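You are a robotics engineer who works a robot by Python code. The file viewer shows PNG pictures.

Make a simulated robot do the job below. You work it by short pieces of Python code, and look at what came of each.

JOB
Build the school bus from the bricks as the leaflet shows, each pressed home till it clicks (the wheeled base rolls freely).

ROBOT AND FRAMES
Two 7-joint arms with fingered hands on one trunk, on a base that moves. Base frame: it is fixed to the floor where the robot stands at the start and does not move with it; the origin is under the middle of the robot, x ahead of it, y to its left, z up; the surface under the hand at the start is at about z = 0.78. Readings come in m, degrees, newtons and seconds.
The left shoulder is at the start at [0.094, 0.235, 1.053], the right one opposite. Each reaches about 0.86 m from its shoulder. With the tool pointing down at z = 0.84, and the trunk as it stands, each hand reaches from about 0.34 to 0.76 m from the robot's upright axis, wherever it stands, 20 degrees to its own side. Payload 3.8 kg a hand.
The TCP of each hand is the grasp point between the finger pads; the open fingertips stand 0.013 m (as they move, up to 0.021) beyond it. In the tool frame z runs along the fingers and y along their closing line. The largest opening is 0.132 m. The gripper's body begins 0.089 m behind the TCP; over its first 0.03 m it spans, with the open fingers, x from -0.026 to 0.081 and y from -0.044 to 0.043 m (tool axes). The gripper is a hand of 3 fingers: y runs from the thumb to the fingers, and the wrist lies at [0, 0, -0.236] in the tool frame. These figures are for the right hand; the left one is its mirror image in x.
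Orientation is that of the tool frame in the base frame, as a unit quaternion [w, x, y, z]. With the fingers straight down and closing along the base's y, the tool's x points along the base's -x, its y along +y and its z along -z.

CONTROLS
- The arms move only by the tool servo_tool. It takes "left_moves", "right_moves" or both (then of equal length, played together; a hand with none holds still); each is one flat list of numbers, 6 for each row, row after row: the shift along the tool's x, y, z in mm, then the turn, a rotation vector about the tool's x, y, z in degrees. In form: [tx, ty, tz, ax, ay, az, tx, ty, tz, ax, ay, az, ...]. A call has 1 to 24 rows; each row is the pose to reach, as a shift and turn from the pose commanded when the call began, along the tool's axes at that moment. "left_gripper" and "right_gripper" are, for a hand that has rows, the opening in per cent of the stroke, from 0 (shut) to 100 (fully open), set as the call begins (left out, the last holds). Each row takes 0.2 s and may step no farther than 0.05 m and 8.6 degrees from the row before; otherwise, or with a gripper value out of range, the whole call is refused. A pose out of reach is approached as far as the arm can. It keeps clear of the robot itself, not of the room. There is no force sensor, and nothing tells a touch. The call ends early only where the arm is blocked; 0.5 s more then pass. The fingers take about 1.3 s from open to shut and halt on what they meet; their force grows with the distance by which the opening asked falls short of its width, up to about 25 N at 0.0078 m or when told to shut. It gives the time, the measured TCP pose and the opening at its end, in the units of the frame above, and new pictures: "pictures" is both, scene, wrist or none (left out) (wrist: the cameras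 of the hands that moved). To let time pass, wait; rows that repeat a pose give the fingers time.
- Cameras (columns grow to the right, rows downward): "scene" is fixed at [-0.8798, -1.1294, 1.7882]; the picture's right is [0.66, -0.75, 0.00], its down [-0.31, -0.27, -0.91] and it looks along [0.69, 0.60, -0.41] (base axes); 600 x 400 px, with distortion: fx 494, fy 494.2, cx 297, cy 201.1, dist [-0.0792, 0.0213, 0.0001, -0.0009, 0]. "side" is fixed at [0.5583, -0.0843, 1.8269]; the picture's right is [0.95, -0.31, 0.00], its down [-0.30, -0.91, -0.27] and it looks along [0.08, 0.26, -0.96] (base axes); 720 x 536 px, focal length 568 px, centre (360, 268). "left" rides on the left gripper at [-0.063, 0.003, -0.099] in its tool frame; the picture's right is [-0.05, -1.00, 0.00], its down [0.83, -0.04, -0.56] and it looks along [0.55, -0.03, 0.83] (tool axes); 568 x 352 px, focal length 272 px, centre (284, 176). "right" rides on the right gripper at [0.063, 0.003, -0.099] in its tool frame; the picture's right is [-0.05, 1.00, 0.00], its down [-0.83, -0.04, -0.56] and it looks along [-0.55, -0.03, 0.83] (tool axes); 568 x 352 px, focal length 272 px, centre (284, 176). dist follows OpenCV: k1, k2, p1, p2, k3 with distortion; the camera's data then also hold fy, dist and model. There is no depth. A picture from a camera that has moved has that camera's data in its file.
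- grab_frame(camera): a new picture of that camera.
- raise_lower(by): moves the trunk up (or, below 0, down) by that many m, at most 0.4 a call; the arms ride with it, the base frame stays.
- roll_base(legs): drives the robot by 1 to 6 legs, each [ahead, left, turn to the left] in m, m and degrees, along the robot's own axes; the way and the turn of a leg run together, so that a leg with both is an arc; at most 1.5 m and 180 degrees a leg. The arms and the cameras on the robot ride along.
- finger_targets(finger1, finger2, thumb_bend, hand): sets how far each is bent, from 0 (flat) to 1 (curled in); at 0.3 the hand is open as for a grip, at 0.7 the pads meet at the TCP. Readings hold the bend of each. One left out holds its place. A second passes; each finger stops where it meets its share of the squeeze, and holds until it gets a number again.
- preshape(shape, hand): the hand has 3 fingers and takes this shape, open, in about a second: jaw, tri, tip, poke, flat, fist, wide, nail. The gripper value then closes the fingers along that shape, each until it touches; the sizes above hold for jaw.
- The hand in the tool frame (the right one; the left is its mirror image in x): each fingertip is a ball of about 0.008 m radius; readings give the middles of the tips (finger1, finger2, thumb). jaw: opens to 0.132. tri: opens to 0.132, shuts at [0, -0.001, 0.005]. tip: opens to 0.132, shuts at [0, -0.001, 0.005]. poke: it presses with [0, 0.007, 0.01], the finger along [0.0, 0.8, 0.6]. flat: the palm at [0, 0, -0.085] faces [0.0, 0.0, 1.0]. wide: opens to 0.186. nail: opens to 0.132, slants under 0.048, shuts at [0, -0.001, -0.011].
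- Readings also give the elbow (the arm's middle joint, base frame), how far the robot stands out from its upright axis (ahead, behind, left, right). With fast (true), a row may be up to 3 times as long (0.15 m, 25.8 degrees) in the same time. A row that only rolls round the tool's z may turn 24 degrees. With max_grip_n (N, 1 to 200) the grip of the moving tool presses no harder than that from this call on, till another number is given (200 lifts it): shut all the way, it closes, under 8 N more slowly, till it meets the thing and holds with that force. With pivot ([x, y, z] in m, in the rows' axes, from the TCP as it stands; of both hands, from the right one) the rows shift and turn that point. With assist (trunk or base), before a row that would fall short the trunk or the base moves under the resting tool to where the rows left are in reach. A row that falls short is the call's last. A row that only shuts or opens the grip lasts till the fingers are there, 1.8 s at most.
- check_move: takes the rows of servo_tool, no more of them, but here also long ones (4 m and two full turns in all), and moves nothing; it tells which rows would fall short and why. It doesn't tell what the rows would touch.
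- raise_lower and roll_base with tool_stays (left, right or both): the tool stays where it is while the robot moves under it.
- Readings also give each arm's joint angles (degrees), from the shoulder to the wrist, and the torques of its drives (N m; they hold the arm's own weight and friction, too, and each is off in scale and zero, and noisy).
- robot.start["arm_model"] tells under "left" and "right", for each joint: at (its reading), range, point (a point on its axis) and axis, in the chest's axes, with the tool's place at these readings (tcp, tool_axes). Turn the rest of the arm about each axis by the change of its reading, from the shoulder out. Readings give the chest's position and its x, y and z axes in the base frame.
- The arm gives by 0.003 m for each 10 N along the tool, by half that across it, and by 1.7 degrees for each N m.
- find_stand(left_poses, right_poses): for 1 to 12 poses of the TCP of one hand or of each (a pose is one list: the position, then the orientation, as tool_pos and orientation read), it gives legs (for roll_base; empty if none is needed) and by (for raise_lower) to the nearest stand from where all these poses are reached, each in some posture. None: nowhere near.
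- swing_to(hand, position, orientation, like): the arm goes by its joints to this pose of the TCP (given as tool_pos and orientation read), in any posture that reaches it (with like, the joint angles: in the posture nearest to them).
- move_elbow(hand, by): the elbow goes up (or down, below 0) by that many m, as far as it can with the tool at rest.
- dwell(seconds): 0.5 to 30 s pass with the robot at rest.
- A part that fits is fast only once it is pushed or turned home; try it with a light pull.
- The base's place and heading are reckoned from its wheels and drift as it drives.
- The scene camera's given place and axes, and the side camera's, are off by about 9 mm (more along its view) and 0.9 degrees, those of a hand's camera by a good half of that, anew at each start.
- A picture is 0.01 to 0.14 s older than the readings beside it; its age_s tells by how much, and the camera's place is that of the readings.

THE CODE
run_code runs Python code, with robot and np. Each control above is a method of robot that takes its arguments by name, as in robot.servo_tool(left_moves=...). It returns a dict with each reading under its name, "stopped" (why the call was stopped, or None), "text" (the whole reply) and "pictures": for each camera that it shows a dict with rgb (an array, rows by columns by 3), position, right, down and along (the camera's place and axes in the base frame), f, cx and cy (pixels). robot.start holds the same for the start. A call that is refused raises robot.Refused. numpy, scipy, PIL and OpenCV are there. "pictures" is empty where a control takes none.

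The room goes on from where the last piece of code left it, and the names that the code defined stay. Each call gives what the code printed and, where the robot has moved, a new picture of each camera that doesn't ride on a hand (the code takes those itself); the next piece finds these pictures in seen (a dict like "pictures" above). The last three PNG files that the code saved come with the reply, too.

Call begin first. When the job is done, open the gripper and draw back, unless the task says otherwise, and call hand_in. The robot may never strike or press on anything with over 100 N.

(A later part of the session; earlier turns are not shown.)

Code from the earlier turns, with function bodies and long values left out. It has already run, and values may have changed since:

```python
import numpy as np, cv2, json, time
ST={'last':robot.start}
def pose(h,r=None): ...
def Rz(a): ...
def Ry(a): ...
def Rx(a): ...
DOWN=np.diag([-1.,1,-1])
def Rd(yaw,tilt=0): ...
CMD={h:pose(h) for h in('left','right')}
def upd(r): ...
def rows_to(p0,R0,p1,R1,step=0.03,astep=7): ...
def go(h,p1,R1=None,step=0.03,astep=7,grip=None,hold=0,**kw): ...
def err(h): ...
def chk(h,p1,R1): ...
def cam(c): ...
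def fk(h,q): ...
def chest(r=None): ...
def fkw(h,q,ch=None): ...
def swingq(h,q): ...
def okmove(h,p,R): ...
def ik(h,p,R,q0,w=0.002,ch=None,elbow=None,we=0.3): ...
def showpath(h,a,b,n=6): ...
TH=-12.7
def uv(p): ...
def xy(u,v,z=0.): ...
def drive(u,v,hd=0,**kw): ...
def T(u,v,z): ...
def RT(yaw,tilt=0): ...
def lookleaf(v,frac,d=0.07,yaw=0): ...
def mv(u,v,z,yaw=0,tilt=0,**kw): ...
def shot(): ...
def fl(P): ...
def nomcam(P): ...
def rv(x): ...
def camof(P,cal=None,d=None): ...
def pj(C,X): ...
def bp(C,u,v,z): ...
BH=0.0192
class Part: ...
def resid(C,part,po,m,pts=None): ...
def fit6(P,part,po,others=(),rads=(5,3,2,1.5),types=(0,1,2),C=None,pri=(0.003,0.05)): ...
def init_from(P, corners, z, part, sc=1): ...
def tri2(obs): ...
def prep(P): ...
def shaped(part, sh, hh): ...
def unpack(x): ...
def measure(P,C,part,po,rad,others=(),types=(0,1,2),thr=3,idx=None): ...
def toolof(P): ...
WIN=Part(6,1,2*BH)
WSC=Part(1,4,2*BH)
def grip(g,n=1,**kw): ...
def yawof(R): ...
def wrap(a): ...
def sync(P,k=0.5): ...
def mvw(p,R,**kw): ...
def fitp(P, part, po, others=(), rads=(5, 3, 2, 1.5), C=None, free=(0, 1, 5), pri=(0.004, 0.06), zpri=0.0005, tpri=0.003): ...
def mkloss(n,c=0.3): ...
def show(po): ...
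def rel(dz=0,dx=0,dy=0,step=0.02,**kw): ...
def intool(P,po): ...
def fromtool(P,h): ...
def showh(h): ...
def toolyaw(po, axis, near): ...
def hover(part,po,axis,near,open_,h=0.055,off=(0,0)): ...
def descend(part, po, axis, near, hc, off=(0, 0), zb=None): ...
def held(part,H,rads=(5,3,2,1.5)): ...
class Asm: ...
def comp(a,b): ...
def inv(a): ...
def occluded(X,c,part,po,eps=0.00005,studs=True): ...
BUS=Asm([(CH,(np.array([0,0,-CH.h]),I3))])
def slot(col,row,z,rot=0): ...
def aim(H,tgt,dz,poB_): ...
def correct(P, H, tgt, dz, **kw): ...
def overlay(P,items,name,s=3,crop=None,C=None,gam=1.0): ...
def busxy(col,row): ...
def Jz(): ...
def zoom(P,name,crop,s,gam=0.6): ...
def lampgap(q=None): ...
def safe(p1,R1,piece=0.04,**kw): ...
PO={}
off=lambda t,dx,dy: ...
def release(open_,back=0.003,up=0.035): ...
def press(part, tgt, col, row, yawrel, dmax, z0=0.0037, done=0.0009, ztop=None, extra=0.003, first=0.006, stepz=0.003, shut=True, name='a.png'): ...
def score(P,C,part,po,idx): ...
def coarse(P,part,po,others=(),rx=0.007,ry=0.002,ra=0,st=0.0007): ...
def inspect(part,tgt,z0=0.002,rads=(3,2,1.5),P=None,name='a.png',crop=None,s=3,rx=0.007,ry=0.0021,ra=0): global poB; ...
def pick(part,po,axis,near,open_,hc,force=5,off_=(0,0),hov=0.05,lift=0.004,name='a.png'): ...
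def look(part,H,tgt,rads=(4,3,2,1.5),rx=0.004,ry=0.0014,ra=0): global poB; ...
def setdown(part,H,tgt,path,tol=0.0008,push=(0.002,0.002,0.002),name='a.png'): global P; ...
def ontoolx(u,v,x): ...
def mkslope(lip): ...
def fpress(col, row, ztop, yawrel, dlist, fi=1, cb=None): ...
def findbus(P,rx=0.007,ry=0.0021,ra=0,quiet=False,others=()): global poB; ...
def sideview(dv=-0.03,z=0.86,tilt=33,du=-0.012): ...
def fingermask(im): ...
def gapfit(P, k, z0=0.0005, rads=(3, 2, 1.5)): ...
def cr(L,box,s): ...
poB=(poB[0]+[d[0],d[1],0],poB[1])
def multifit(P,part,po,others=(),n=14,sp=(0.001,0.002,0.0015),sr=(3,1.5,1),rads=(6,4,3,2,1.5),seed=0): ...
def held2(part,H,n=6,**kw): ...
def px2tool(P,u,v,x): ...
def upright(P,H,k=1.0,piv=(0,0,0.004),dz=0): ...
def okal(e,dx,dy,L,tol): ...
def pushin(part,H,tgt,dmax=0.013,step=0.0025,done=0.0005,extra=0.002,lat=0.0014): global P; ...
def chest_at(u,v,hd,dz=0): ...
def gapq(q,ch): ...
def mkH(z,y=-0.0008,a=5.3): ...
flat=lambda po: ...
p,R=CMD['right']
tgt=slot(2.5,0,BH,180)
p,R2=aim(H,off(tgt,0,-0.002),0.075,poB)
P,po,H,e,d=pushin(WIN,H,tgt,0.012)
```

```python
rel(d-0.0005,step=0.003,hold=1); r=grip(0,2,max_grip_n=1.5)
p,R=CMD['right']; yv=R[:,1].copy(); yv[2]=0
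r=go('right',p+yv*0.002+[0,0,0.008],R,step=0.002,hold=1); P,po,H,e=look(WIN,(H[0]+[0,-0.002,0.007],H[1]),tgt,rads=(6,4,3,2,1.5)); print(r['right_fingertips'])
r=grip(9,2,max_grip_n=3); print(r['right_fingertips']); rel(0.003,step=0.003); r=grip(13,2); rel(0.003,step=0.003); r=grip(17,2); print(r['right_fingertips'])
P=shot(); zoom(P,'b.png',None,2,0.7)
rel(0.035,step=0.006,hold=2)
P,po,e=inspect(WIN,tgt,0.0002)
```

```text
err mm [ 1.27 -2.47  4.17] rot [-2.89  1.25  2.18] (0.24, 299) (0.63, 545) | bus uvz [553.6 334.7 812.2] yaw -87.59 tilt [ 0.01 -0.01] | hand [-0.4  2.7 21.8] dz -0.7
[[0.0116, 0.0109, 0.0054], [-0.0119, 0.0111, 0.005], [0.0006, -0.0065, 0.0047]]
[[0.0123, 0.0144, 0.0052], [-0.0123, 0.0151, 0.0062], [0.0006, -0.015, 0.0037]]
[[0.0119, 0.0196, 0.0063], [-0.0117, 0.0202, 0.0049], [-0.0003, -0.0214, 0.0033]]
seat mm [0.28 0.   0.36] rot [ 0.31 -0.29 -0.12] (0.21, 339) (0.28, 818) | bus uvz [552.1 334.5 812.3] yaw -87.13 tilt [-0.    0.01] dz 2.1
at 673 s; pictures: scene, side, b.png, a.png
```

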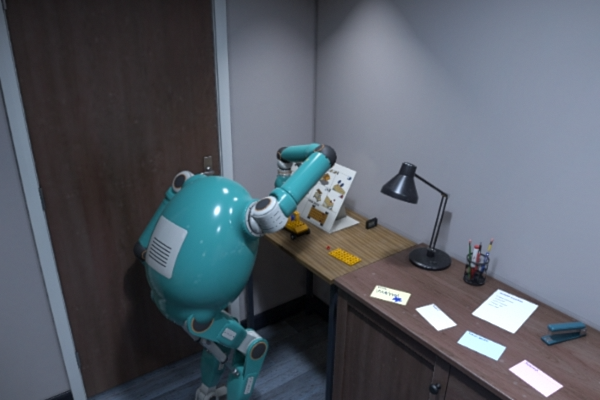

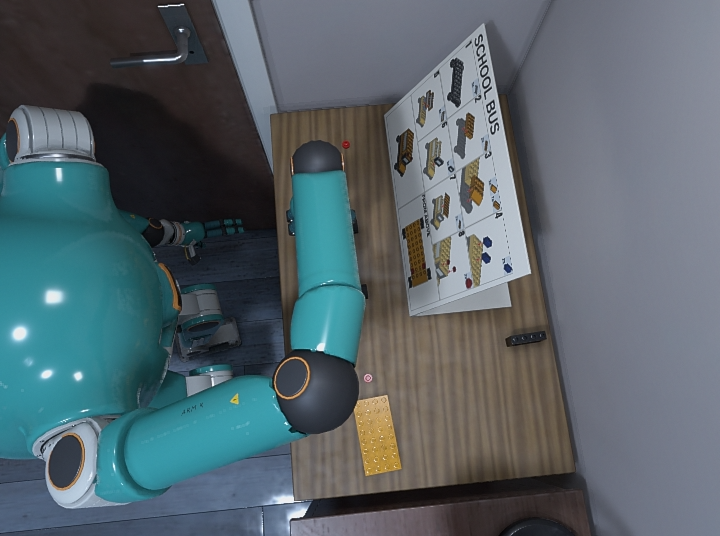

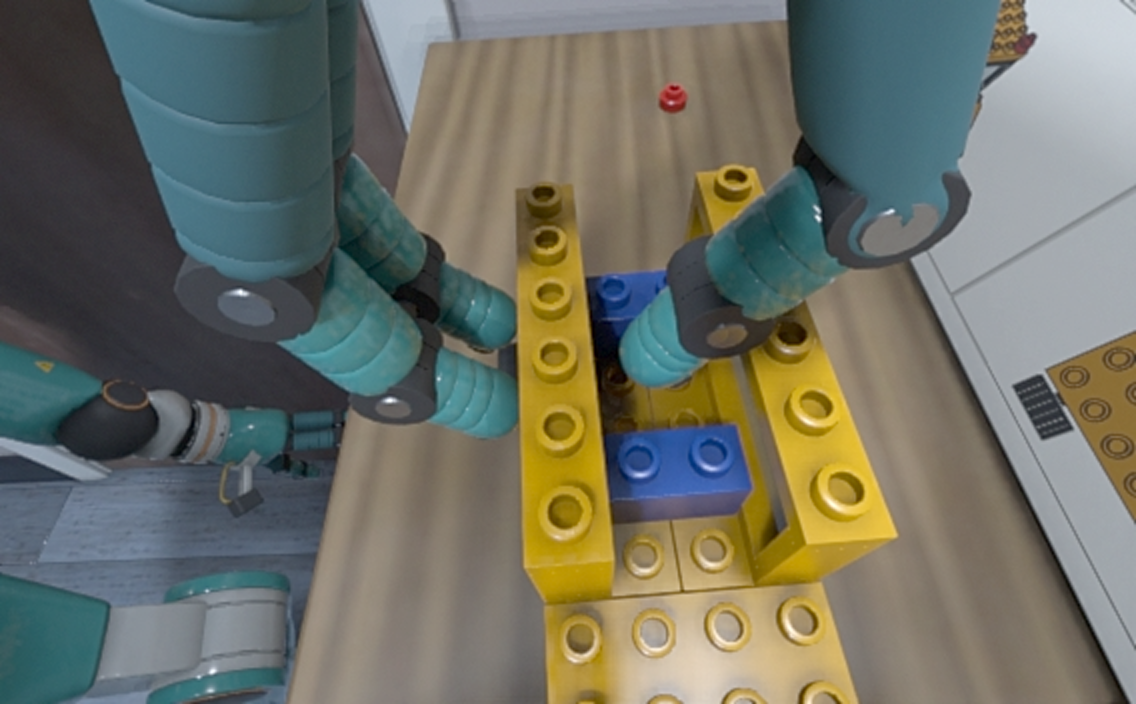

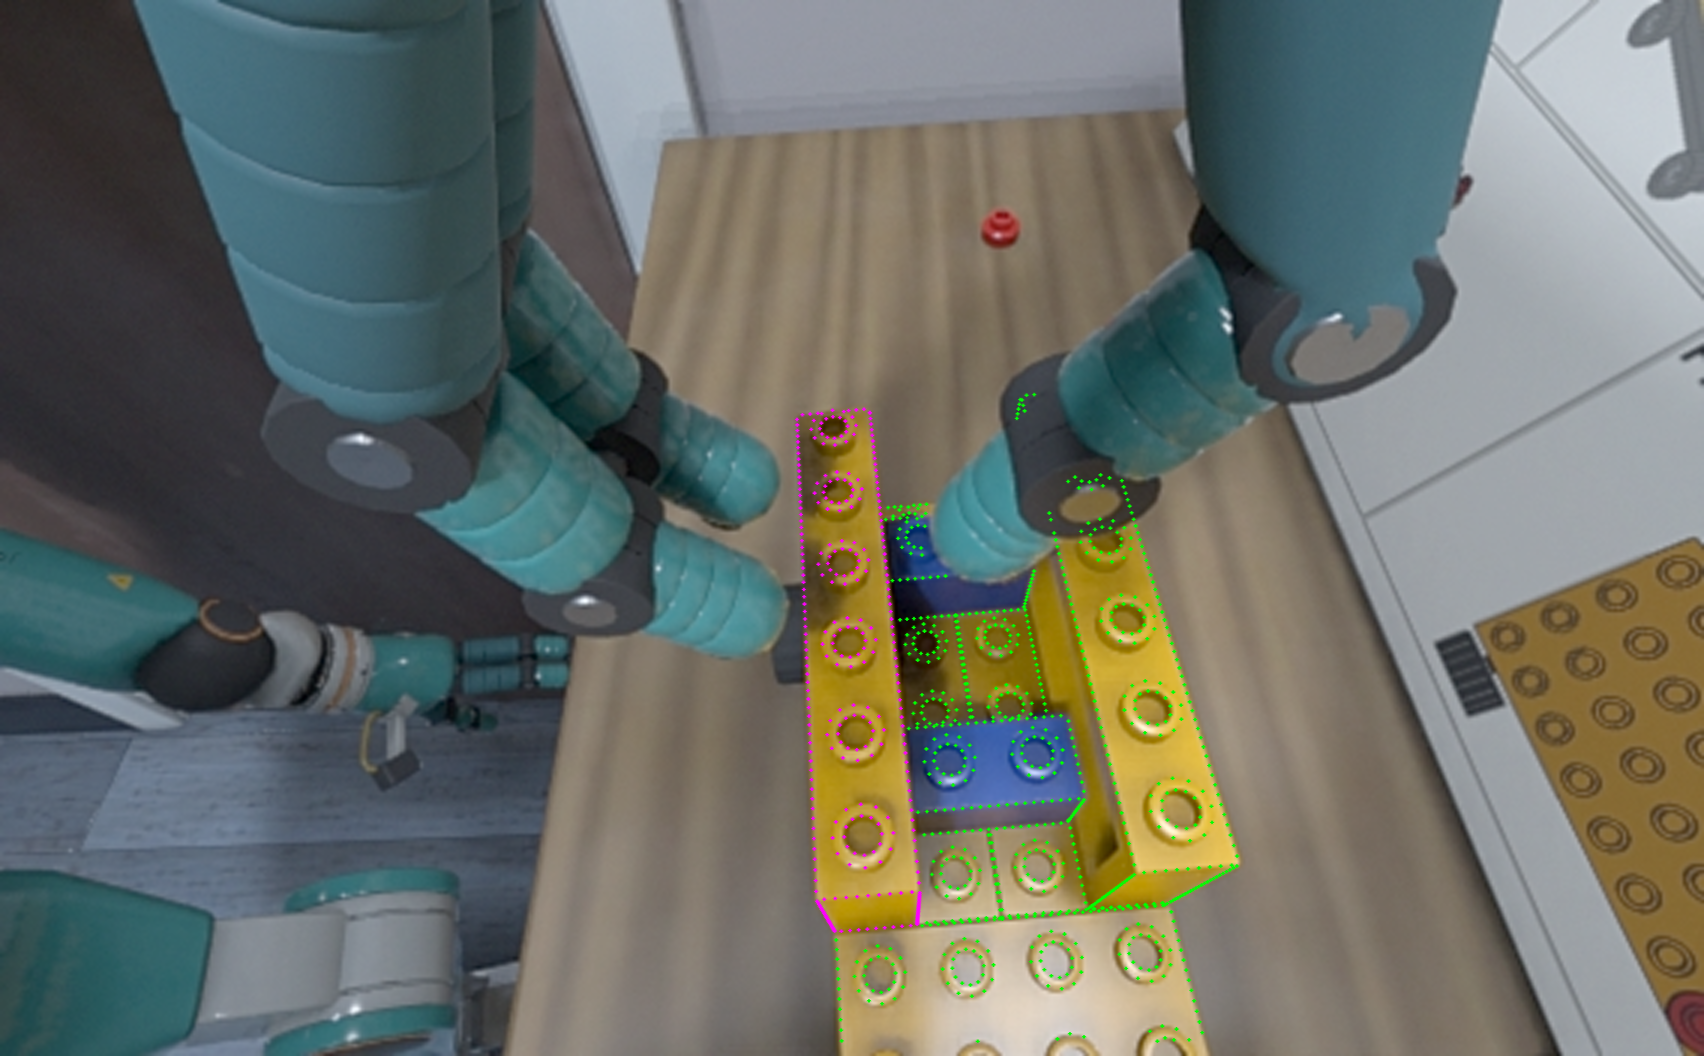

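```python
BUS.add(WIN,tgt); rel(0.02)
b=uv(poB[0]); mv(b[0]-0.02,b[1]+0.02,0.93,0,0,grip=100)
mv(b[0]-0.06,b[1]+0.02,0.92,0,15); mv(b[0]-0.06,b[1]+0.02,0.85,0,33,hold=2); P=shot(); findbus(P); gapfit(P,8); gapfit(P,7)
zoom(P,'a.png',(150,60,420,290),6,0.6); overlay(P,[(BUS,poB)],'b.png',6,(150,60,420,290),gam=0.6)
```

```text
bus uvz [552.2 334.4 811.6] yaw -86.99 tilt [0.04 0.01] (0.32, 1192)
item 8 gap 0.32 mm tilt [0.62 0.04] 0.33 279
item 7 gap 0.02 mm tilt [ 0.37 -0.01] 0.27 175
at 679 s; pictures: scene, side, a.png, b.png
```

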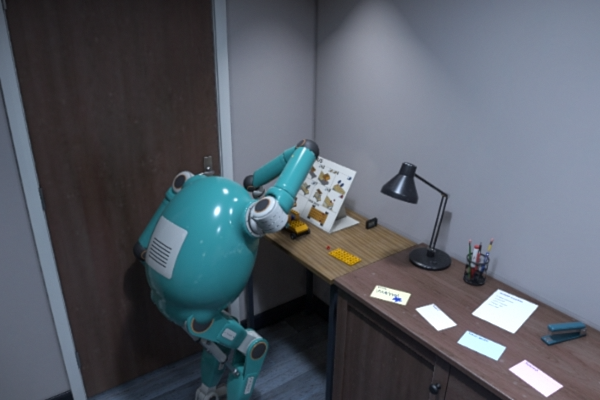

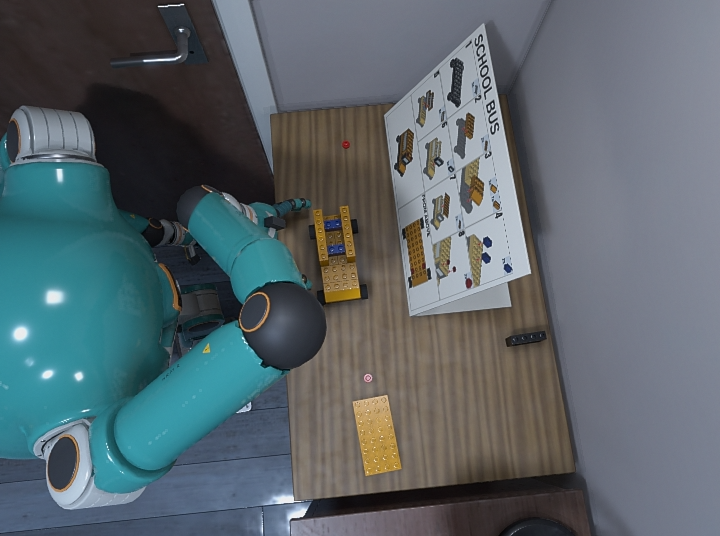

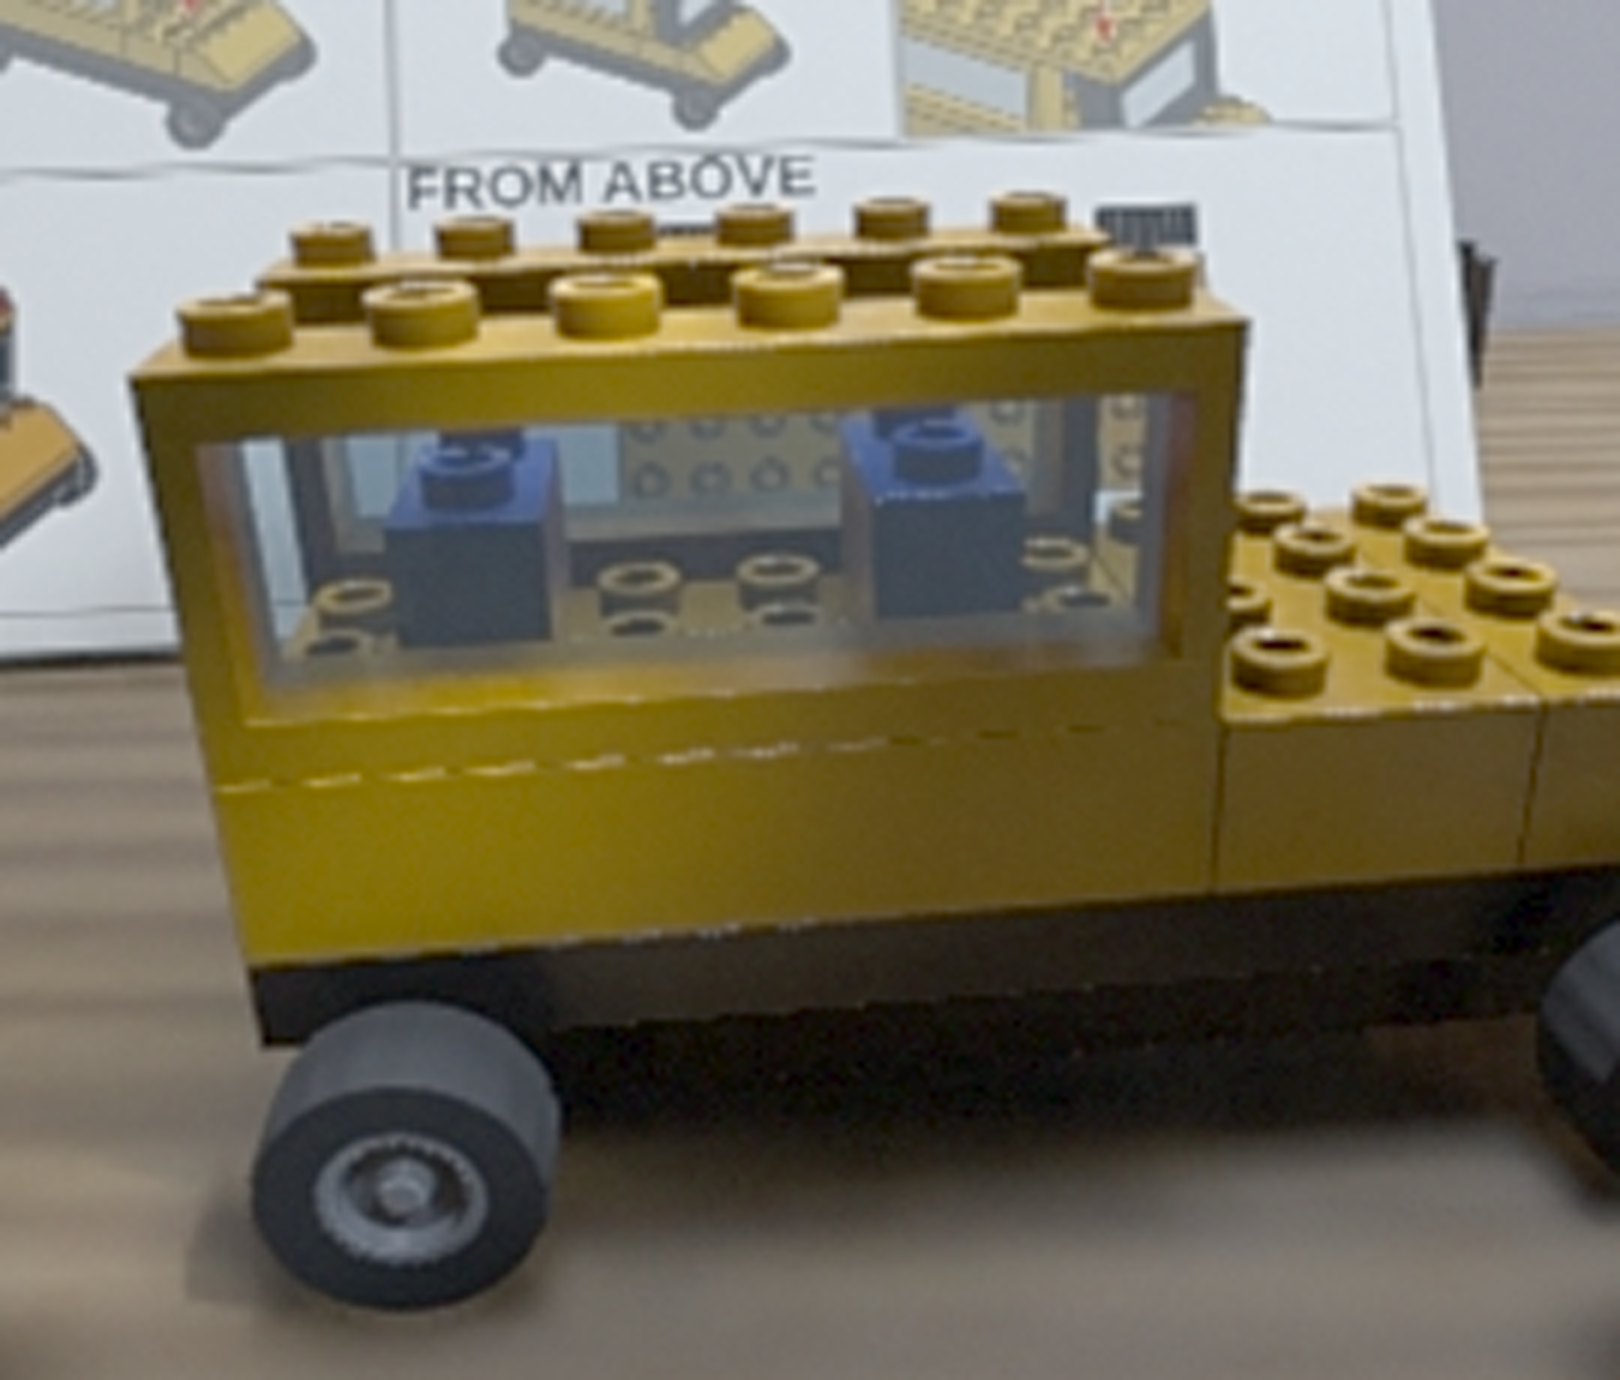

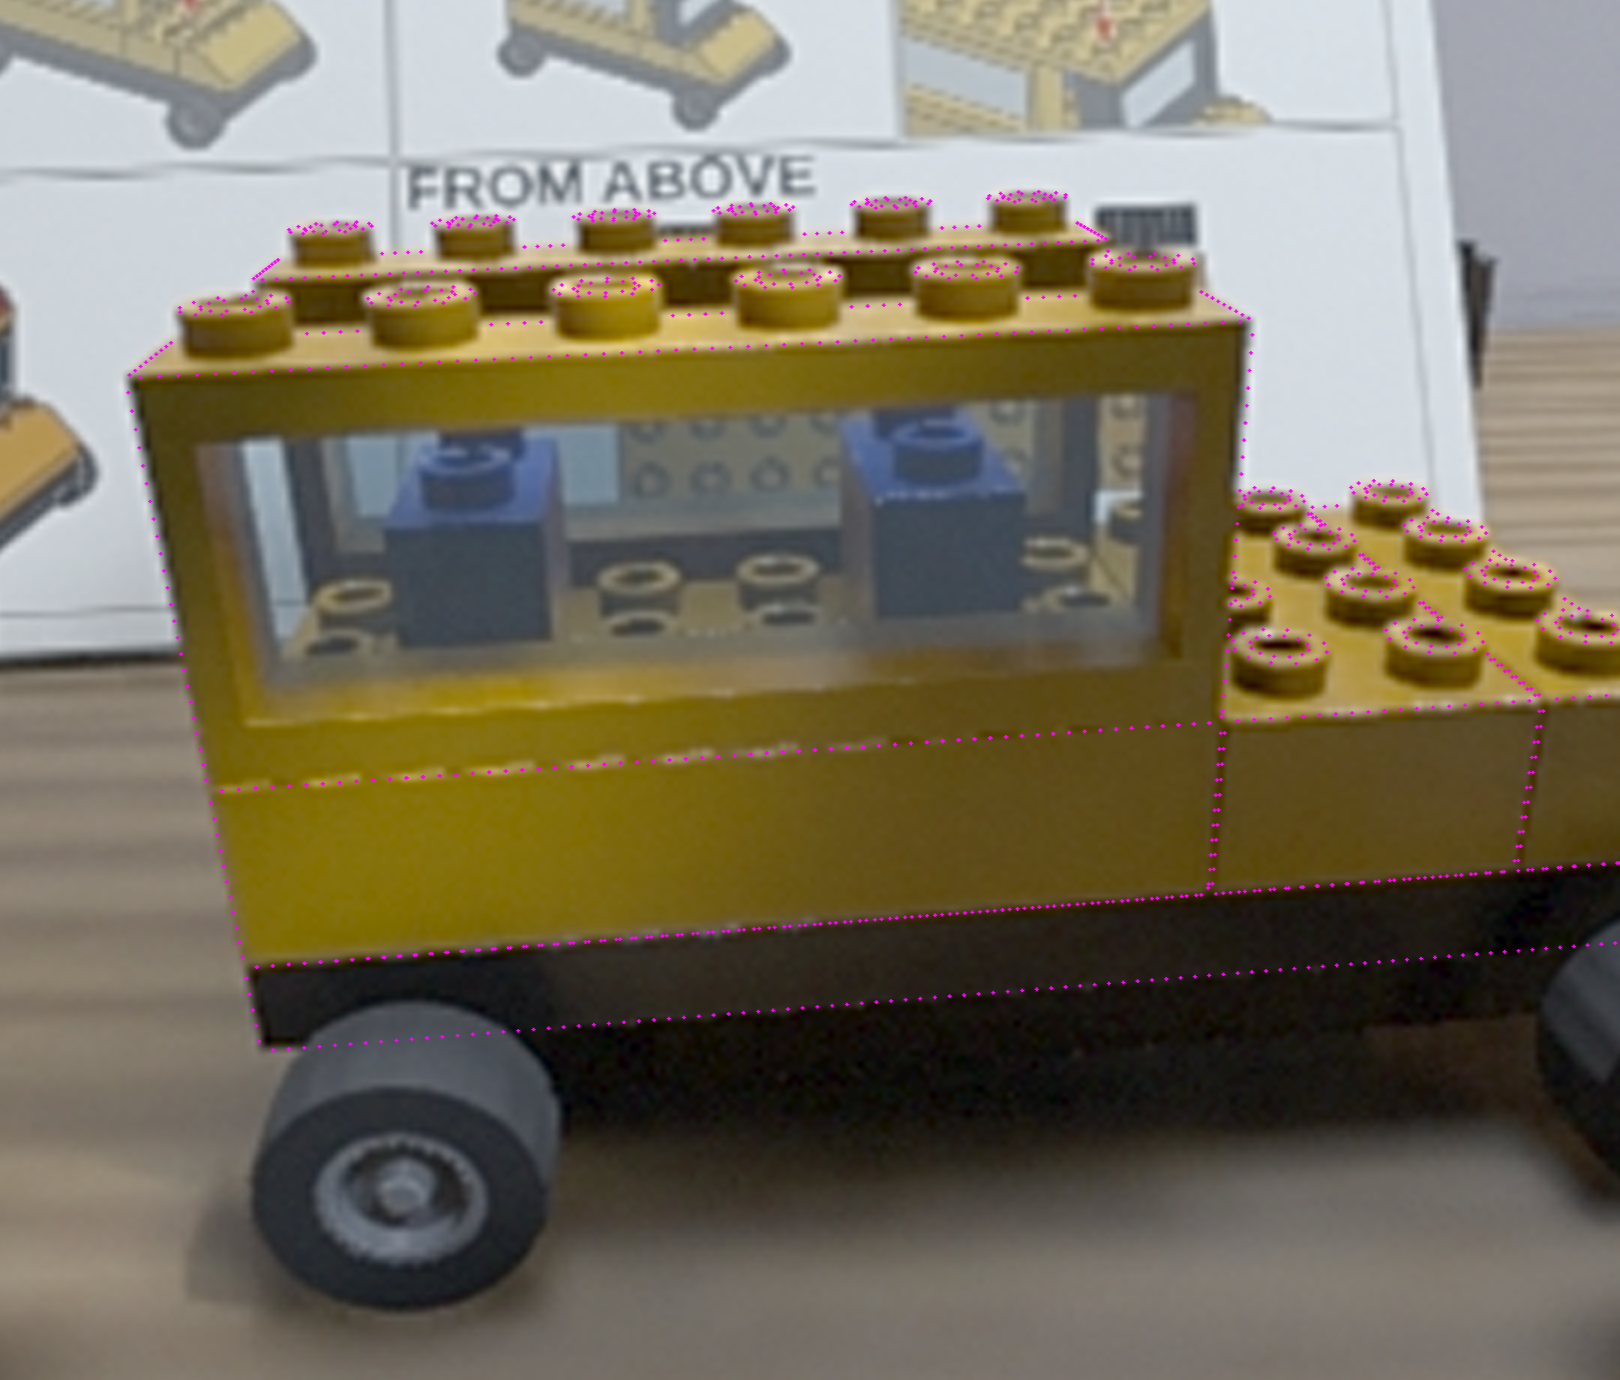

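```python
b=uv(poB[0]); mv(b[0]-0.06,b[1]+0.02,0.93,0,15); mv(b[0]-0.02,b[1]+0.02,0.94,0,0,grip=28)
c_,C_=chest(); bx,by,bh=ST['last']['robot x, y, heading']
HS0=mkH(0.0212); HS=(HS0[0],HS0[1]@Rz(90))   # windscreen: local y is the long axis
for rot in (0,180):
    p,R=aim(HS,slot(7,1.5,BH,rot),0,poB); print(rot,uv(p),uv(R[:,1]))
pw=comp(flat(PO['wsc']),inv(HS)); print(show(PO['wsc']),uv(pw[0]),uv(pw[1][:,1]))
rot=0 if uv(aim(HS,slot(7,1.5,BH,0),0,poB)[1][:,1])[1]<0 else 180
p,R=aim(HS,slot(7,1.5,BH,rot),0,poB)
for st_ in [(0.1135,0.236,0,0),(0.1135,0.236,8,0),(0.1135,0.236,20,0),(0.1135,0.236,27,0),(0.1135,0.236,33,0)]:
    ch=chest_at(*st_)
    for nm,el in (('mid',None),('high',T(0.5,0.2,1.4))):
        q2,e2=ik('right',p,Rz(180)@R@rv([np.radians(0),0,0]) if False else R@Rz(180),[140,50,-100,100,115,-75,0],ch=ch,elbow=el,we=1.0)
        print(st_,nm,q2.round(0),round(e2,2),gapq(q2,ch))
    Rw=pw[1] if uv(pw[1][:,1])[1]>0 else comp(flat(PO['wsc']),inv((HS[0],HS[1]@Rz(180))))[1]
    q2,e2=ik('right',pw[0],Rw,[140,50,-120,60,125,-75,-60],ch=ch,elbow=T(0.5,0.2,1.4),we=1.0); print('   pick',q2.round(0),round(e2,2),gapq(q2,ch))
```

```text
0 [0.5542 0.2956 0.8519] [ 0.0524 -0.9943  0.0924]
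180 [0.5544 0.2933 0.8519] [-0.0524  0.9943  0.0924]
uvz [881.6 156.9 778.4] yaw -86.99 tilt [-0.03 -0.01] [0.8815 0.1581 0.8008] [ 0.0523 -0.9943  0.0924]
(0.1135, 0.236, 0, 0) mid [140.  29. -98.  93. 112. -76.  -7.] 0.0 0.153
(0.1135, 0.236, 0, 0) high [ 160.   21. -125.   92.  140.  -56.  -22.] 0.0 0.248
   pick [120.  19. -97.  11. 116. -75. -76.] 4.35 0.18
(0.1135, 0.236, 8, 0) mid [ 140.   40. -101.  102.  111.  -74.   -1.] 0.0 0.145
(0.1135, 0.236, 8, 0) high [ 162.   28. -131.  101.  139.  -52.  -18.] 0.0 0.246
   pick [ 118.   27. -102.   11.  122.  -80.  -78.] 2.11 0.183
(0.1135, 0.236, 20, 0) mid [ 140.   55. -104.  115.  109.  -73.    8.] 0.0 0.142
(0.1135, 0.236, 20, 0) high [ 167.   39. -141.  114.  136.  -46.  -12.] 0.0 0.248
   pick [ 128.   47. -145.   36.  159.  -70.  -78.] 0.01 0.16
(0.1135, 0.236, 27, 0) mid [ 140.   65. -106.  122.  107.  -73.   12.] 0.0 0.143
(0.1135, 0.236, 27, 0) high [ 168.   49. -144.  121.  129.  -46.   -5.] 0.0 0.24
   pick [ 132.   61. -145.   52.  152.  -63.  -74.] 0.0 0.145
(0.1135, 0.236, 33, 0) mid [ 140.   74. -108.  127.  106.  -74.   15.] 0.0 0.143
(0.1135, 0.236, 33, 0) high [ 168.   59. -145.  126.  120.  -50.    4.] 0.0 0.225
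   pick [ 135.   73. -145.   60.  145.  -61.  -71.] 0.0 0.135
at 681 s; pictures: scene, side
```

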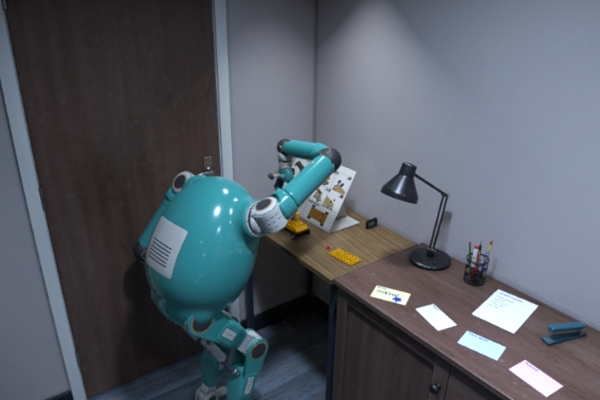

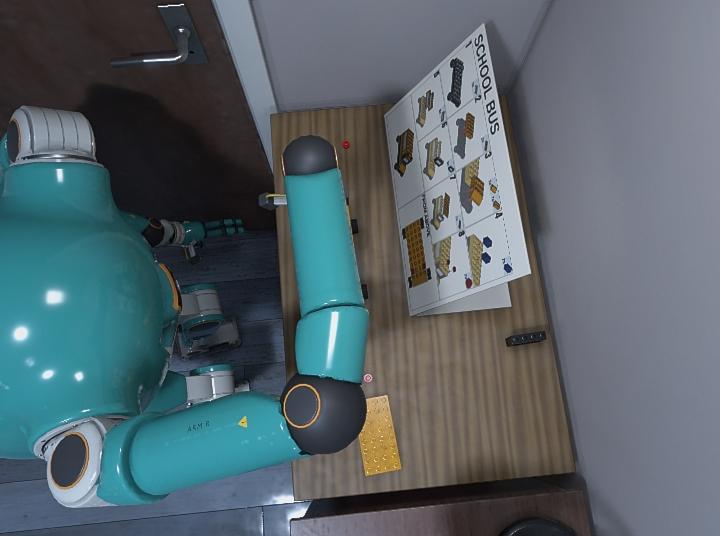

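```python
r=drive(0.1135,0.235,23); print(uv(r['right_tool_pos']),uv(r['right_elbow']),lampgap())
PO['wsc']=(PO['wsc'][0],PO['wsc'][1]@Rz(180))
p,R=comp(flat(PO['wsc']),inv(HS)); R=R@rv([0,np.radians(3),0]); print(uv(p),uv(R[:,2]),uv(R[:,1]))
```

```text
base [0.1665, 0.2036, 9.6] [0.1177 0.2352 0.    ] [0.481, 0.28, 0.371, 0.31]
[0.4935 0.4492 0.9395] [0.5632 0.155  1.2007] 0.244
[0.8816 0.1558 0.8008] [-0.0571  0.0894 -0.9944] [-0.0523  0.9943  0.0924]
at 683 s; pictures: scene, side
```

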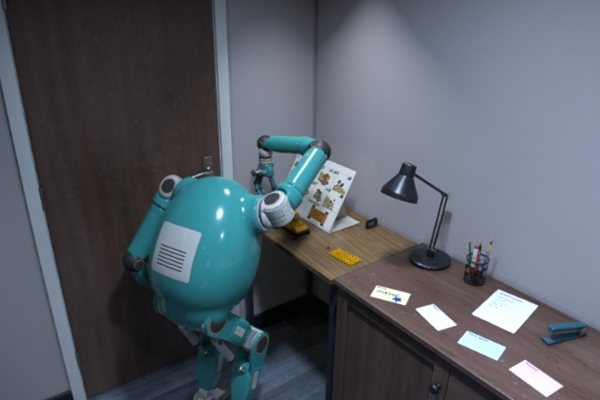

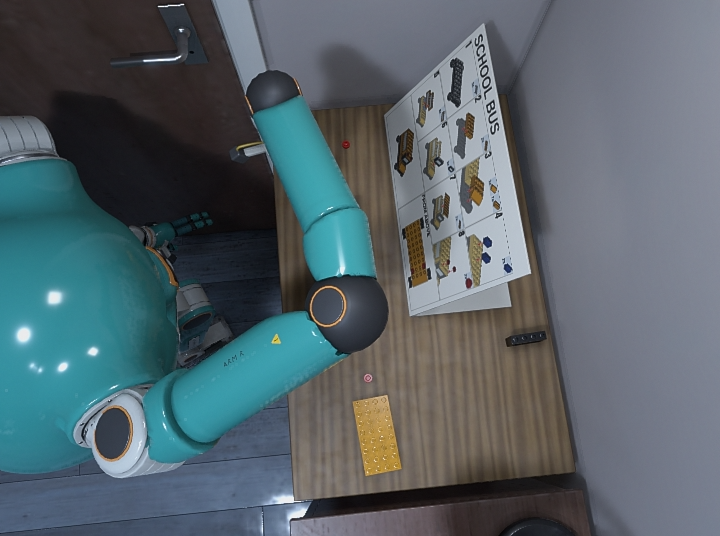

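```python
HS=(HS0[0],rv([0,np.radians(3),0])@HS0[1]@Rz(90)); HS=(rv([0,np.radians(3),0])@(HS0[0]-[0,0,0.005])+[0,0,0.005],HS[1])
p,R=comp(flat(PO['wsc']),inv(HS)); print(uv(p),uv(R[:,2]),uv(R[:,1]))
assert uv(R[:,2])[0]>0
mv(0.55,0.37,0.94,0,0); r=upd(robot.move_elbow(hand='right',by=0.06))
safe(T(0.66,0.24,0.94),RT(3)); safe(T(0.73,0.15,0.92),RT(3,3)); safe(T(0.81,0.135,0.89),R); safe(T(0.865,0.15,0.865),R,hold=1)
P=shot(); po=coarse(P,WSC,PO['wsc'],(),0.008,0.008,3); po,q=fitp(P,WSC,po); print(show(po),q); overlay(P,[(WSC,po)],'a.png',3,gam=0.7)
```

```text
[0.8814 0.1558 0.8008] [ 0.0474  0.0949 -0.9944] [-0.0523  0.9943  0.0924]
at [0.6598 0.2403 0.9422] elbow [ 0.5553 -0.0378  1.2219] gap 0.087 [151.0, 72.5, -112.8, 103.4, 118.1, -78.5, -18.7]
elbow up [ 0.5361 -0.0429  1.2515] 0.106
at [0.7312 0.1501 0.9206] elbow [ 0.5473 -0.0886  1.2017] gap 0.037 [148.9, 82.0, -118.7, 97.9, 112.3, -77.4, -33.6]
elbow up [ 0.5361 -0.0703  1.2349] 0.073
elbow up [ 0.5396 -0.0569  1.2394] 0.086
elbow up [ 0.5466 -0.0438  1.2304] 0.084
at [0.812  0.1357 0.8892] elbow [ 0.5618 -0.048   1.2058] gap 0.069 [149.2, 73.4, -135.8, 78.1, 128.7, -65.4, -55.3]
at [0.8655 0.1511 0.8651] elbow [ 0.5941 -0.0047  1.1603] gap 0.091 [134.6, 65.5, -123.5, 58.2, 129.2, -70.5, -62.2]
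uvz [880.4 152.8 778.6] yaw 93.01 tilt [-0.07  0.05] (0.24, 244)
at 700 s; pictures: scene, side, a.png
```

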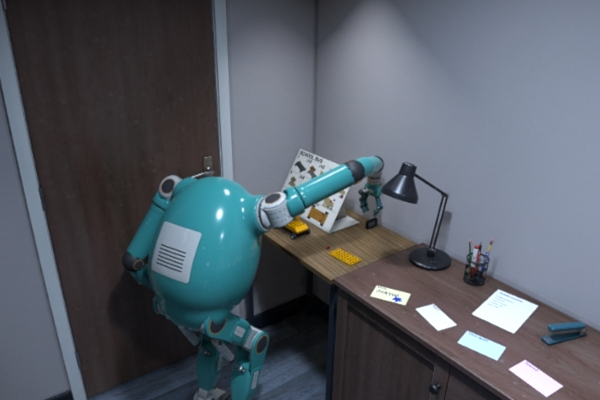

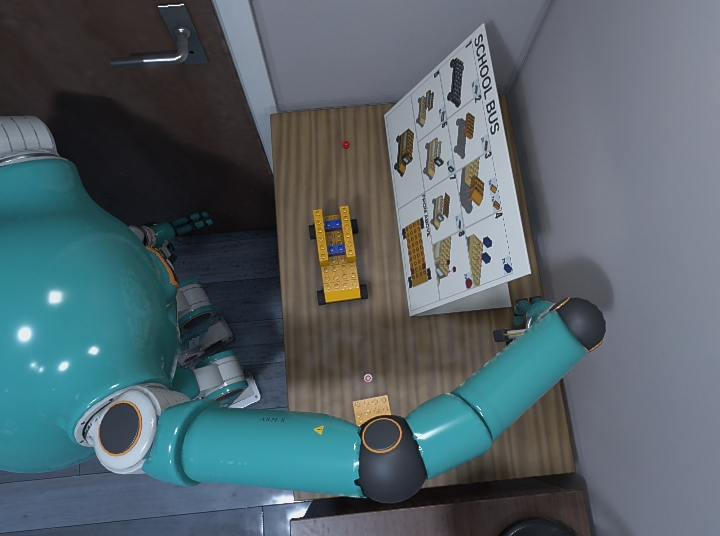

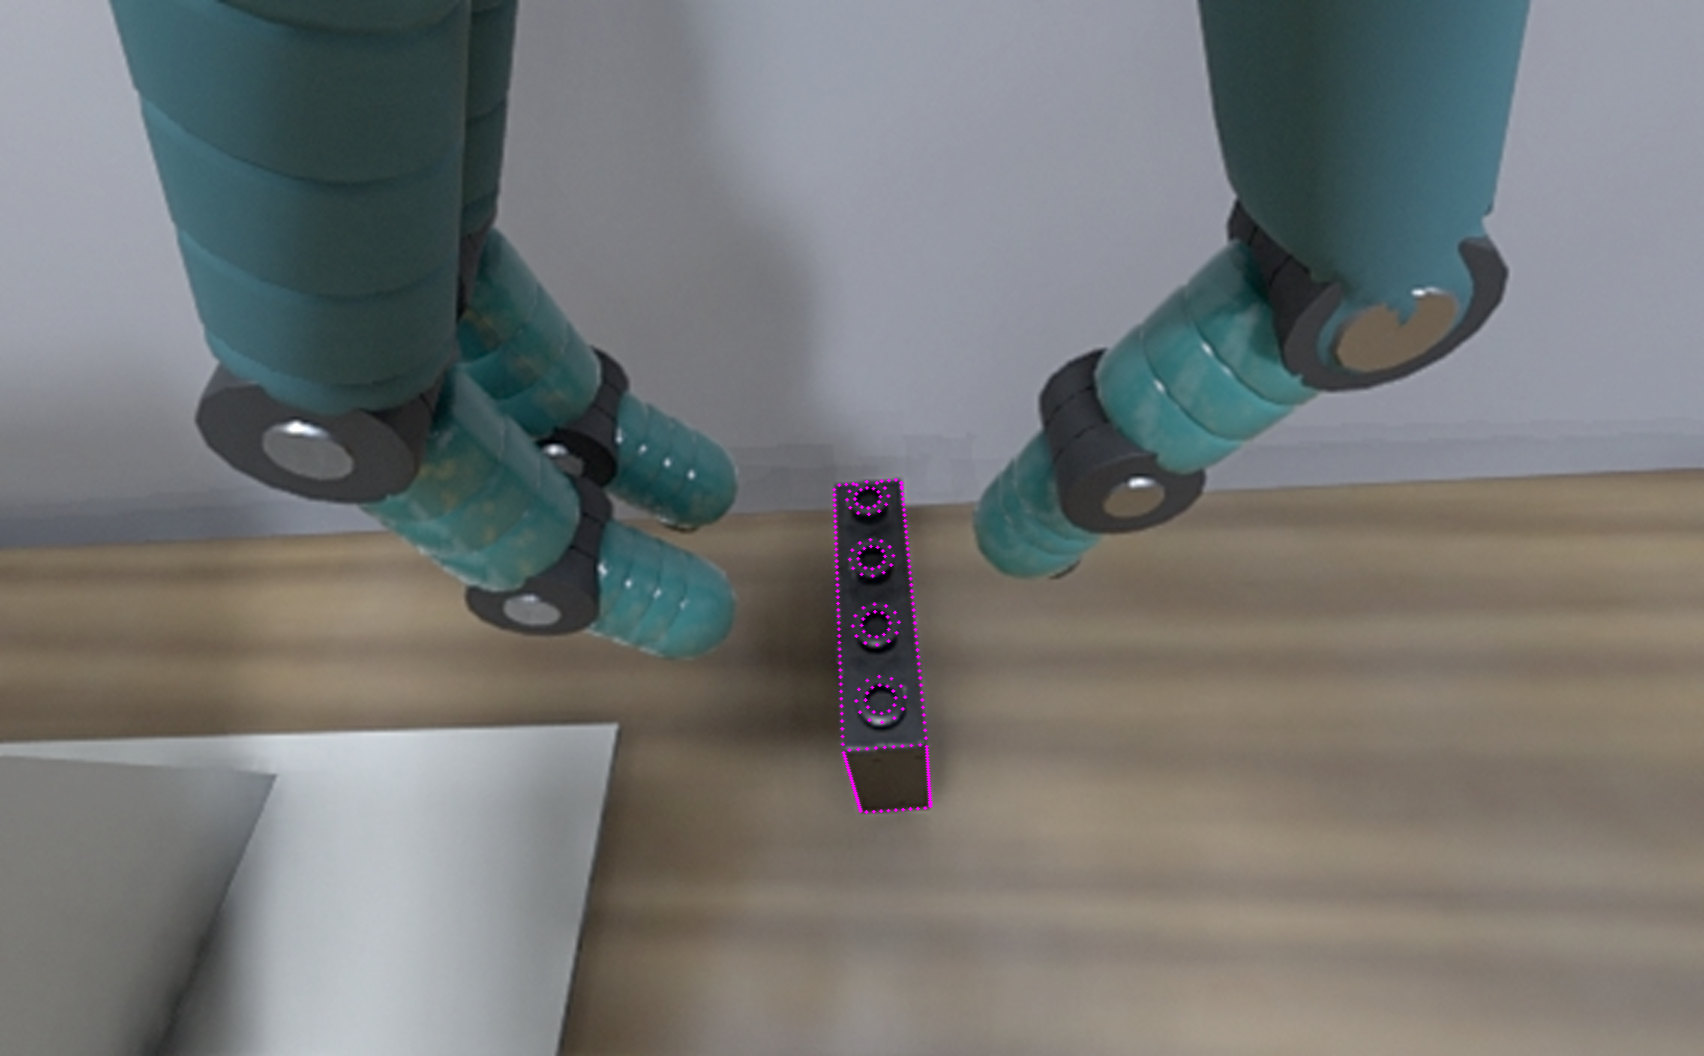

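```python
PO['wsc']=po; HS=(HS[0]+[0,0,0.0008],HS[1])
p,R=comp(flat(po),inv(HS)); safe(p+[0,0,0.04],R,hold=2); P=shot(); sync(P,0.7); po,q=fitp(P,WSC,po); print(show(po),q)
p,R=comp(flat(po),inv(HS)); r=go('right',p,R,step=0.008,hold=2); P=shot(); po,q=fitp(P,WSC,po); H=intool(P,po); print(showh(H),q,lampgap())
d=H[0]-HS[0]; p,R=CMD['right']; go('right',p+R@(d*0.8),R,hold=2); P=shot(); po,q=fitp(P,WSC,po); H=intool(P,po); print(showh(H),q)
r=grip(0,2,max_grip_n=3); P,po,H=held2(WSC,H)
overlay(P,[(WSC,po)],'a.png',3,gam=0.6)
```

```text
at [0.8805 0.1512 0.8418] elbow [0.6009 0.0104 1.1363] gap 0.102 [129.6, 62.5, -121.5, 51.8, 130.1, -70.1, -65.3]
uvz [879.5 152.  778.4] yaw 92.91 tilt [-0.08  0.06] (0.22, 246)
in tool [ 0.48 -0.89 22.47] up [-2.96  5.18] xaxis [0.0074 0.9959 0.0901] (0.35, 239) 0.102
in tool [ 0.54 -0.82 22.19] up [-2.9   5.19] xaxis [0.0077 0.9959 0.0903] (0.36, 236)
w 0.0 in tool [ 0.16 -3.44 21.92] up [-2.45  5.94] xaxis [0.0226 0.9945 0.1027] (0.28, 197, np.float64(35.1)) z -0.1 give 0.4 [ 4.8  5.4  5.6  4.5 -9.6  3.9]
at 706 s; pictures: scene, side, a.png
```

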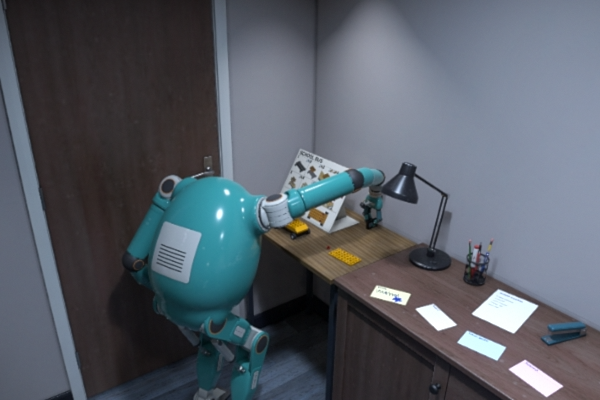

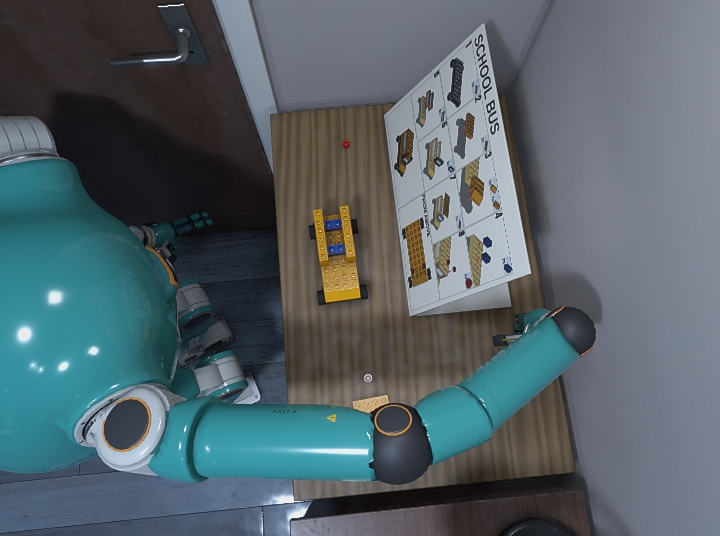

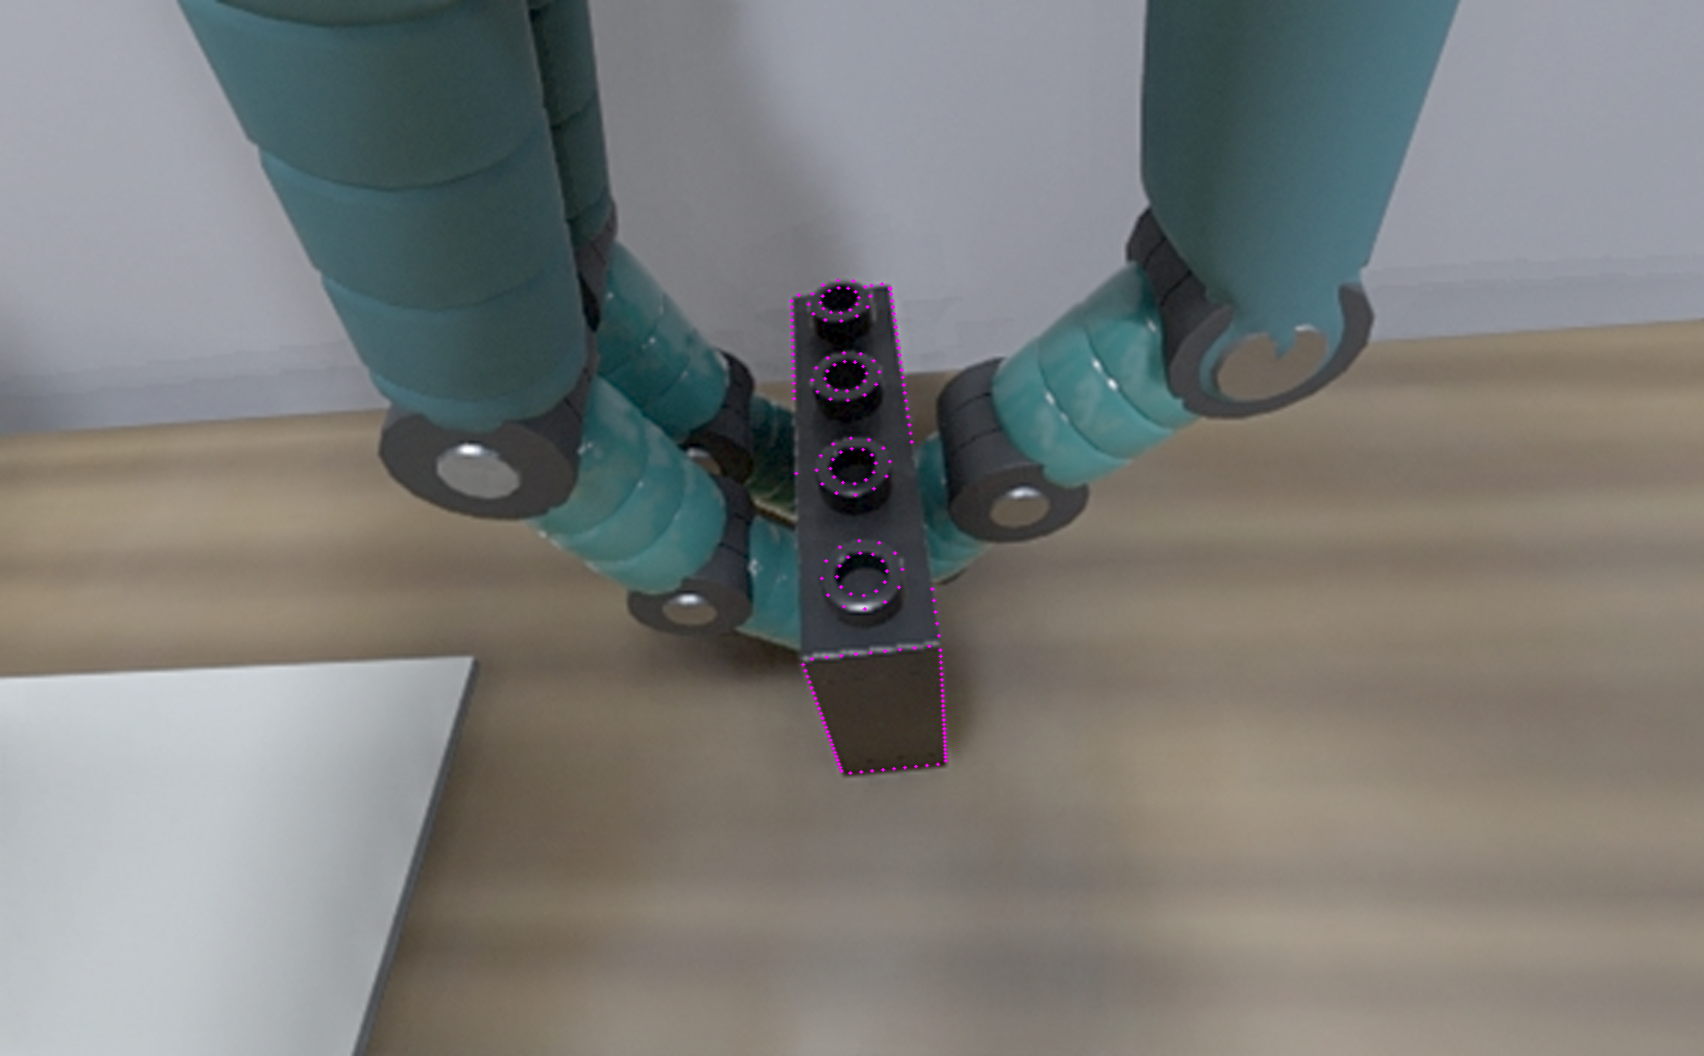

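```python
rel(-0.003,step=0.0015,hold=1)
p,R=CMD['right']; Rn=R@rv([0,np.radians(2.5),0]); print(uv(Rn[:,2])); piv=np.array([0,0,0.005])
go('right',p+R@piv-Rn@piv+[0,0,-0.002],Rn,hold=2,astep=1); P,po,H=held2(WSC,H)
r=grip(0,1,max_grip_n=6); P,po,H=held2(WSC,H)
rel(0.006,step=0.002); rel(0.012,step=0.004,hold=2); P,po,H=held2(WSC,H); print(lampgap())
overlay(P,[(WSC,po)],'a.png',2,gam=0.6)
```

```text
[ 0.004   0.0927 -0.9957]
w 0.0 in tool [ 0.17 -3.27 21.19] up [-0.6   5.16] xaxis [0.0213 0.9957 0.0898] (0.25, 195, np.float64(35.8)) z -0.8 give 4.0 [ 4.8  5.4  5.6  4.5 -9.6  3.9]
w 0.0 in tool [ 0.19 -3.24 21.08] up [-0.59  5.16] xaxis [0.0217 0.9957 0.0899] (0.23, 195, np.float64(36.0)) z -0.7 give 4.0 [ 4.8  5.4  5.6  4.5 -9.6  3.9]
w 0.0 in tool [-0.09 -3.26 21.5 ] up [0.19 6.13] xaxis [0.0138 0.9942 0.107 ] (0.28, 204, np.float64(37.0)) z 13.2 give 0.4 [ 5.2  6.   5.6  4.5 -8.8  4.2]
0.111
at 711 s; pictures: scene, side, a.png
```

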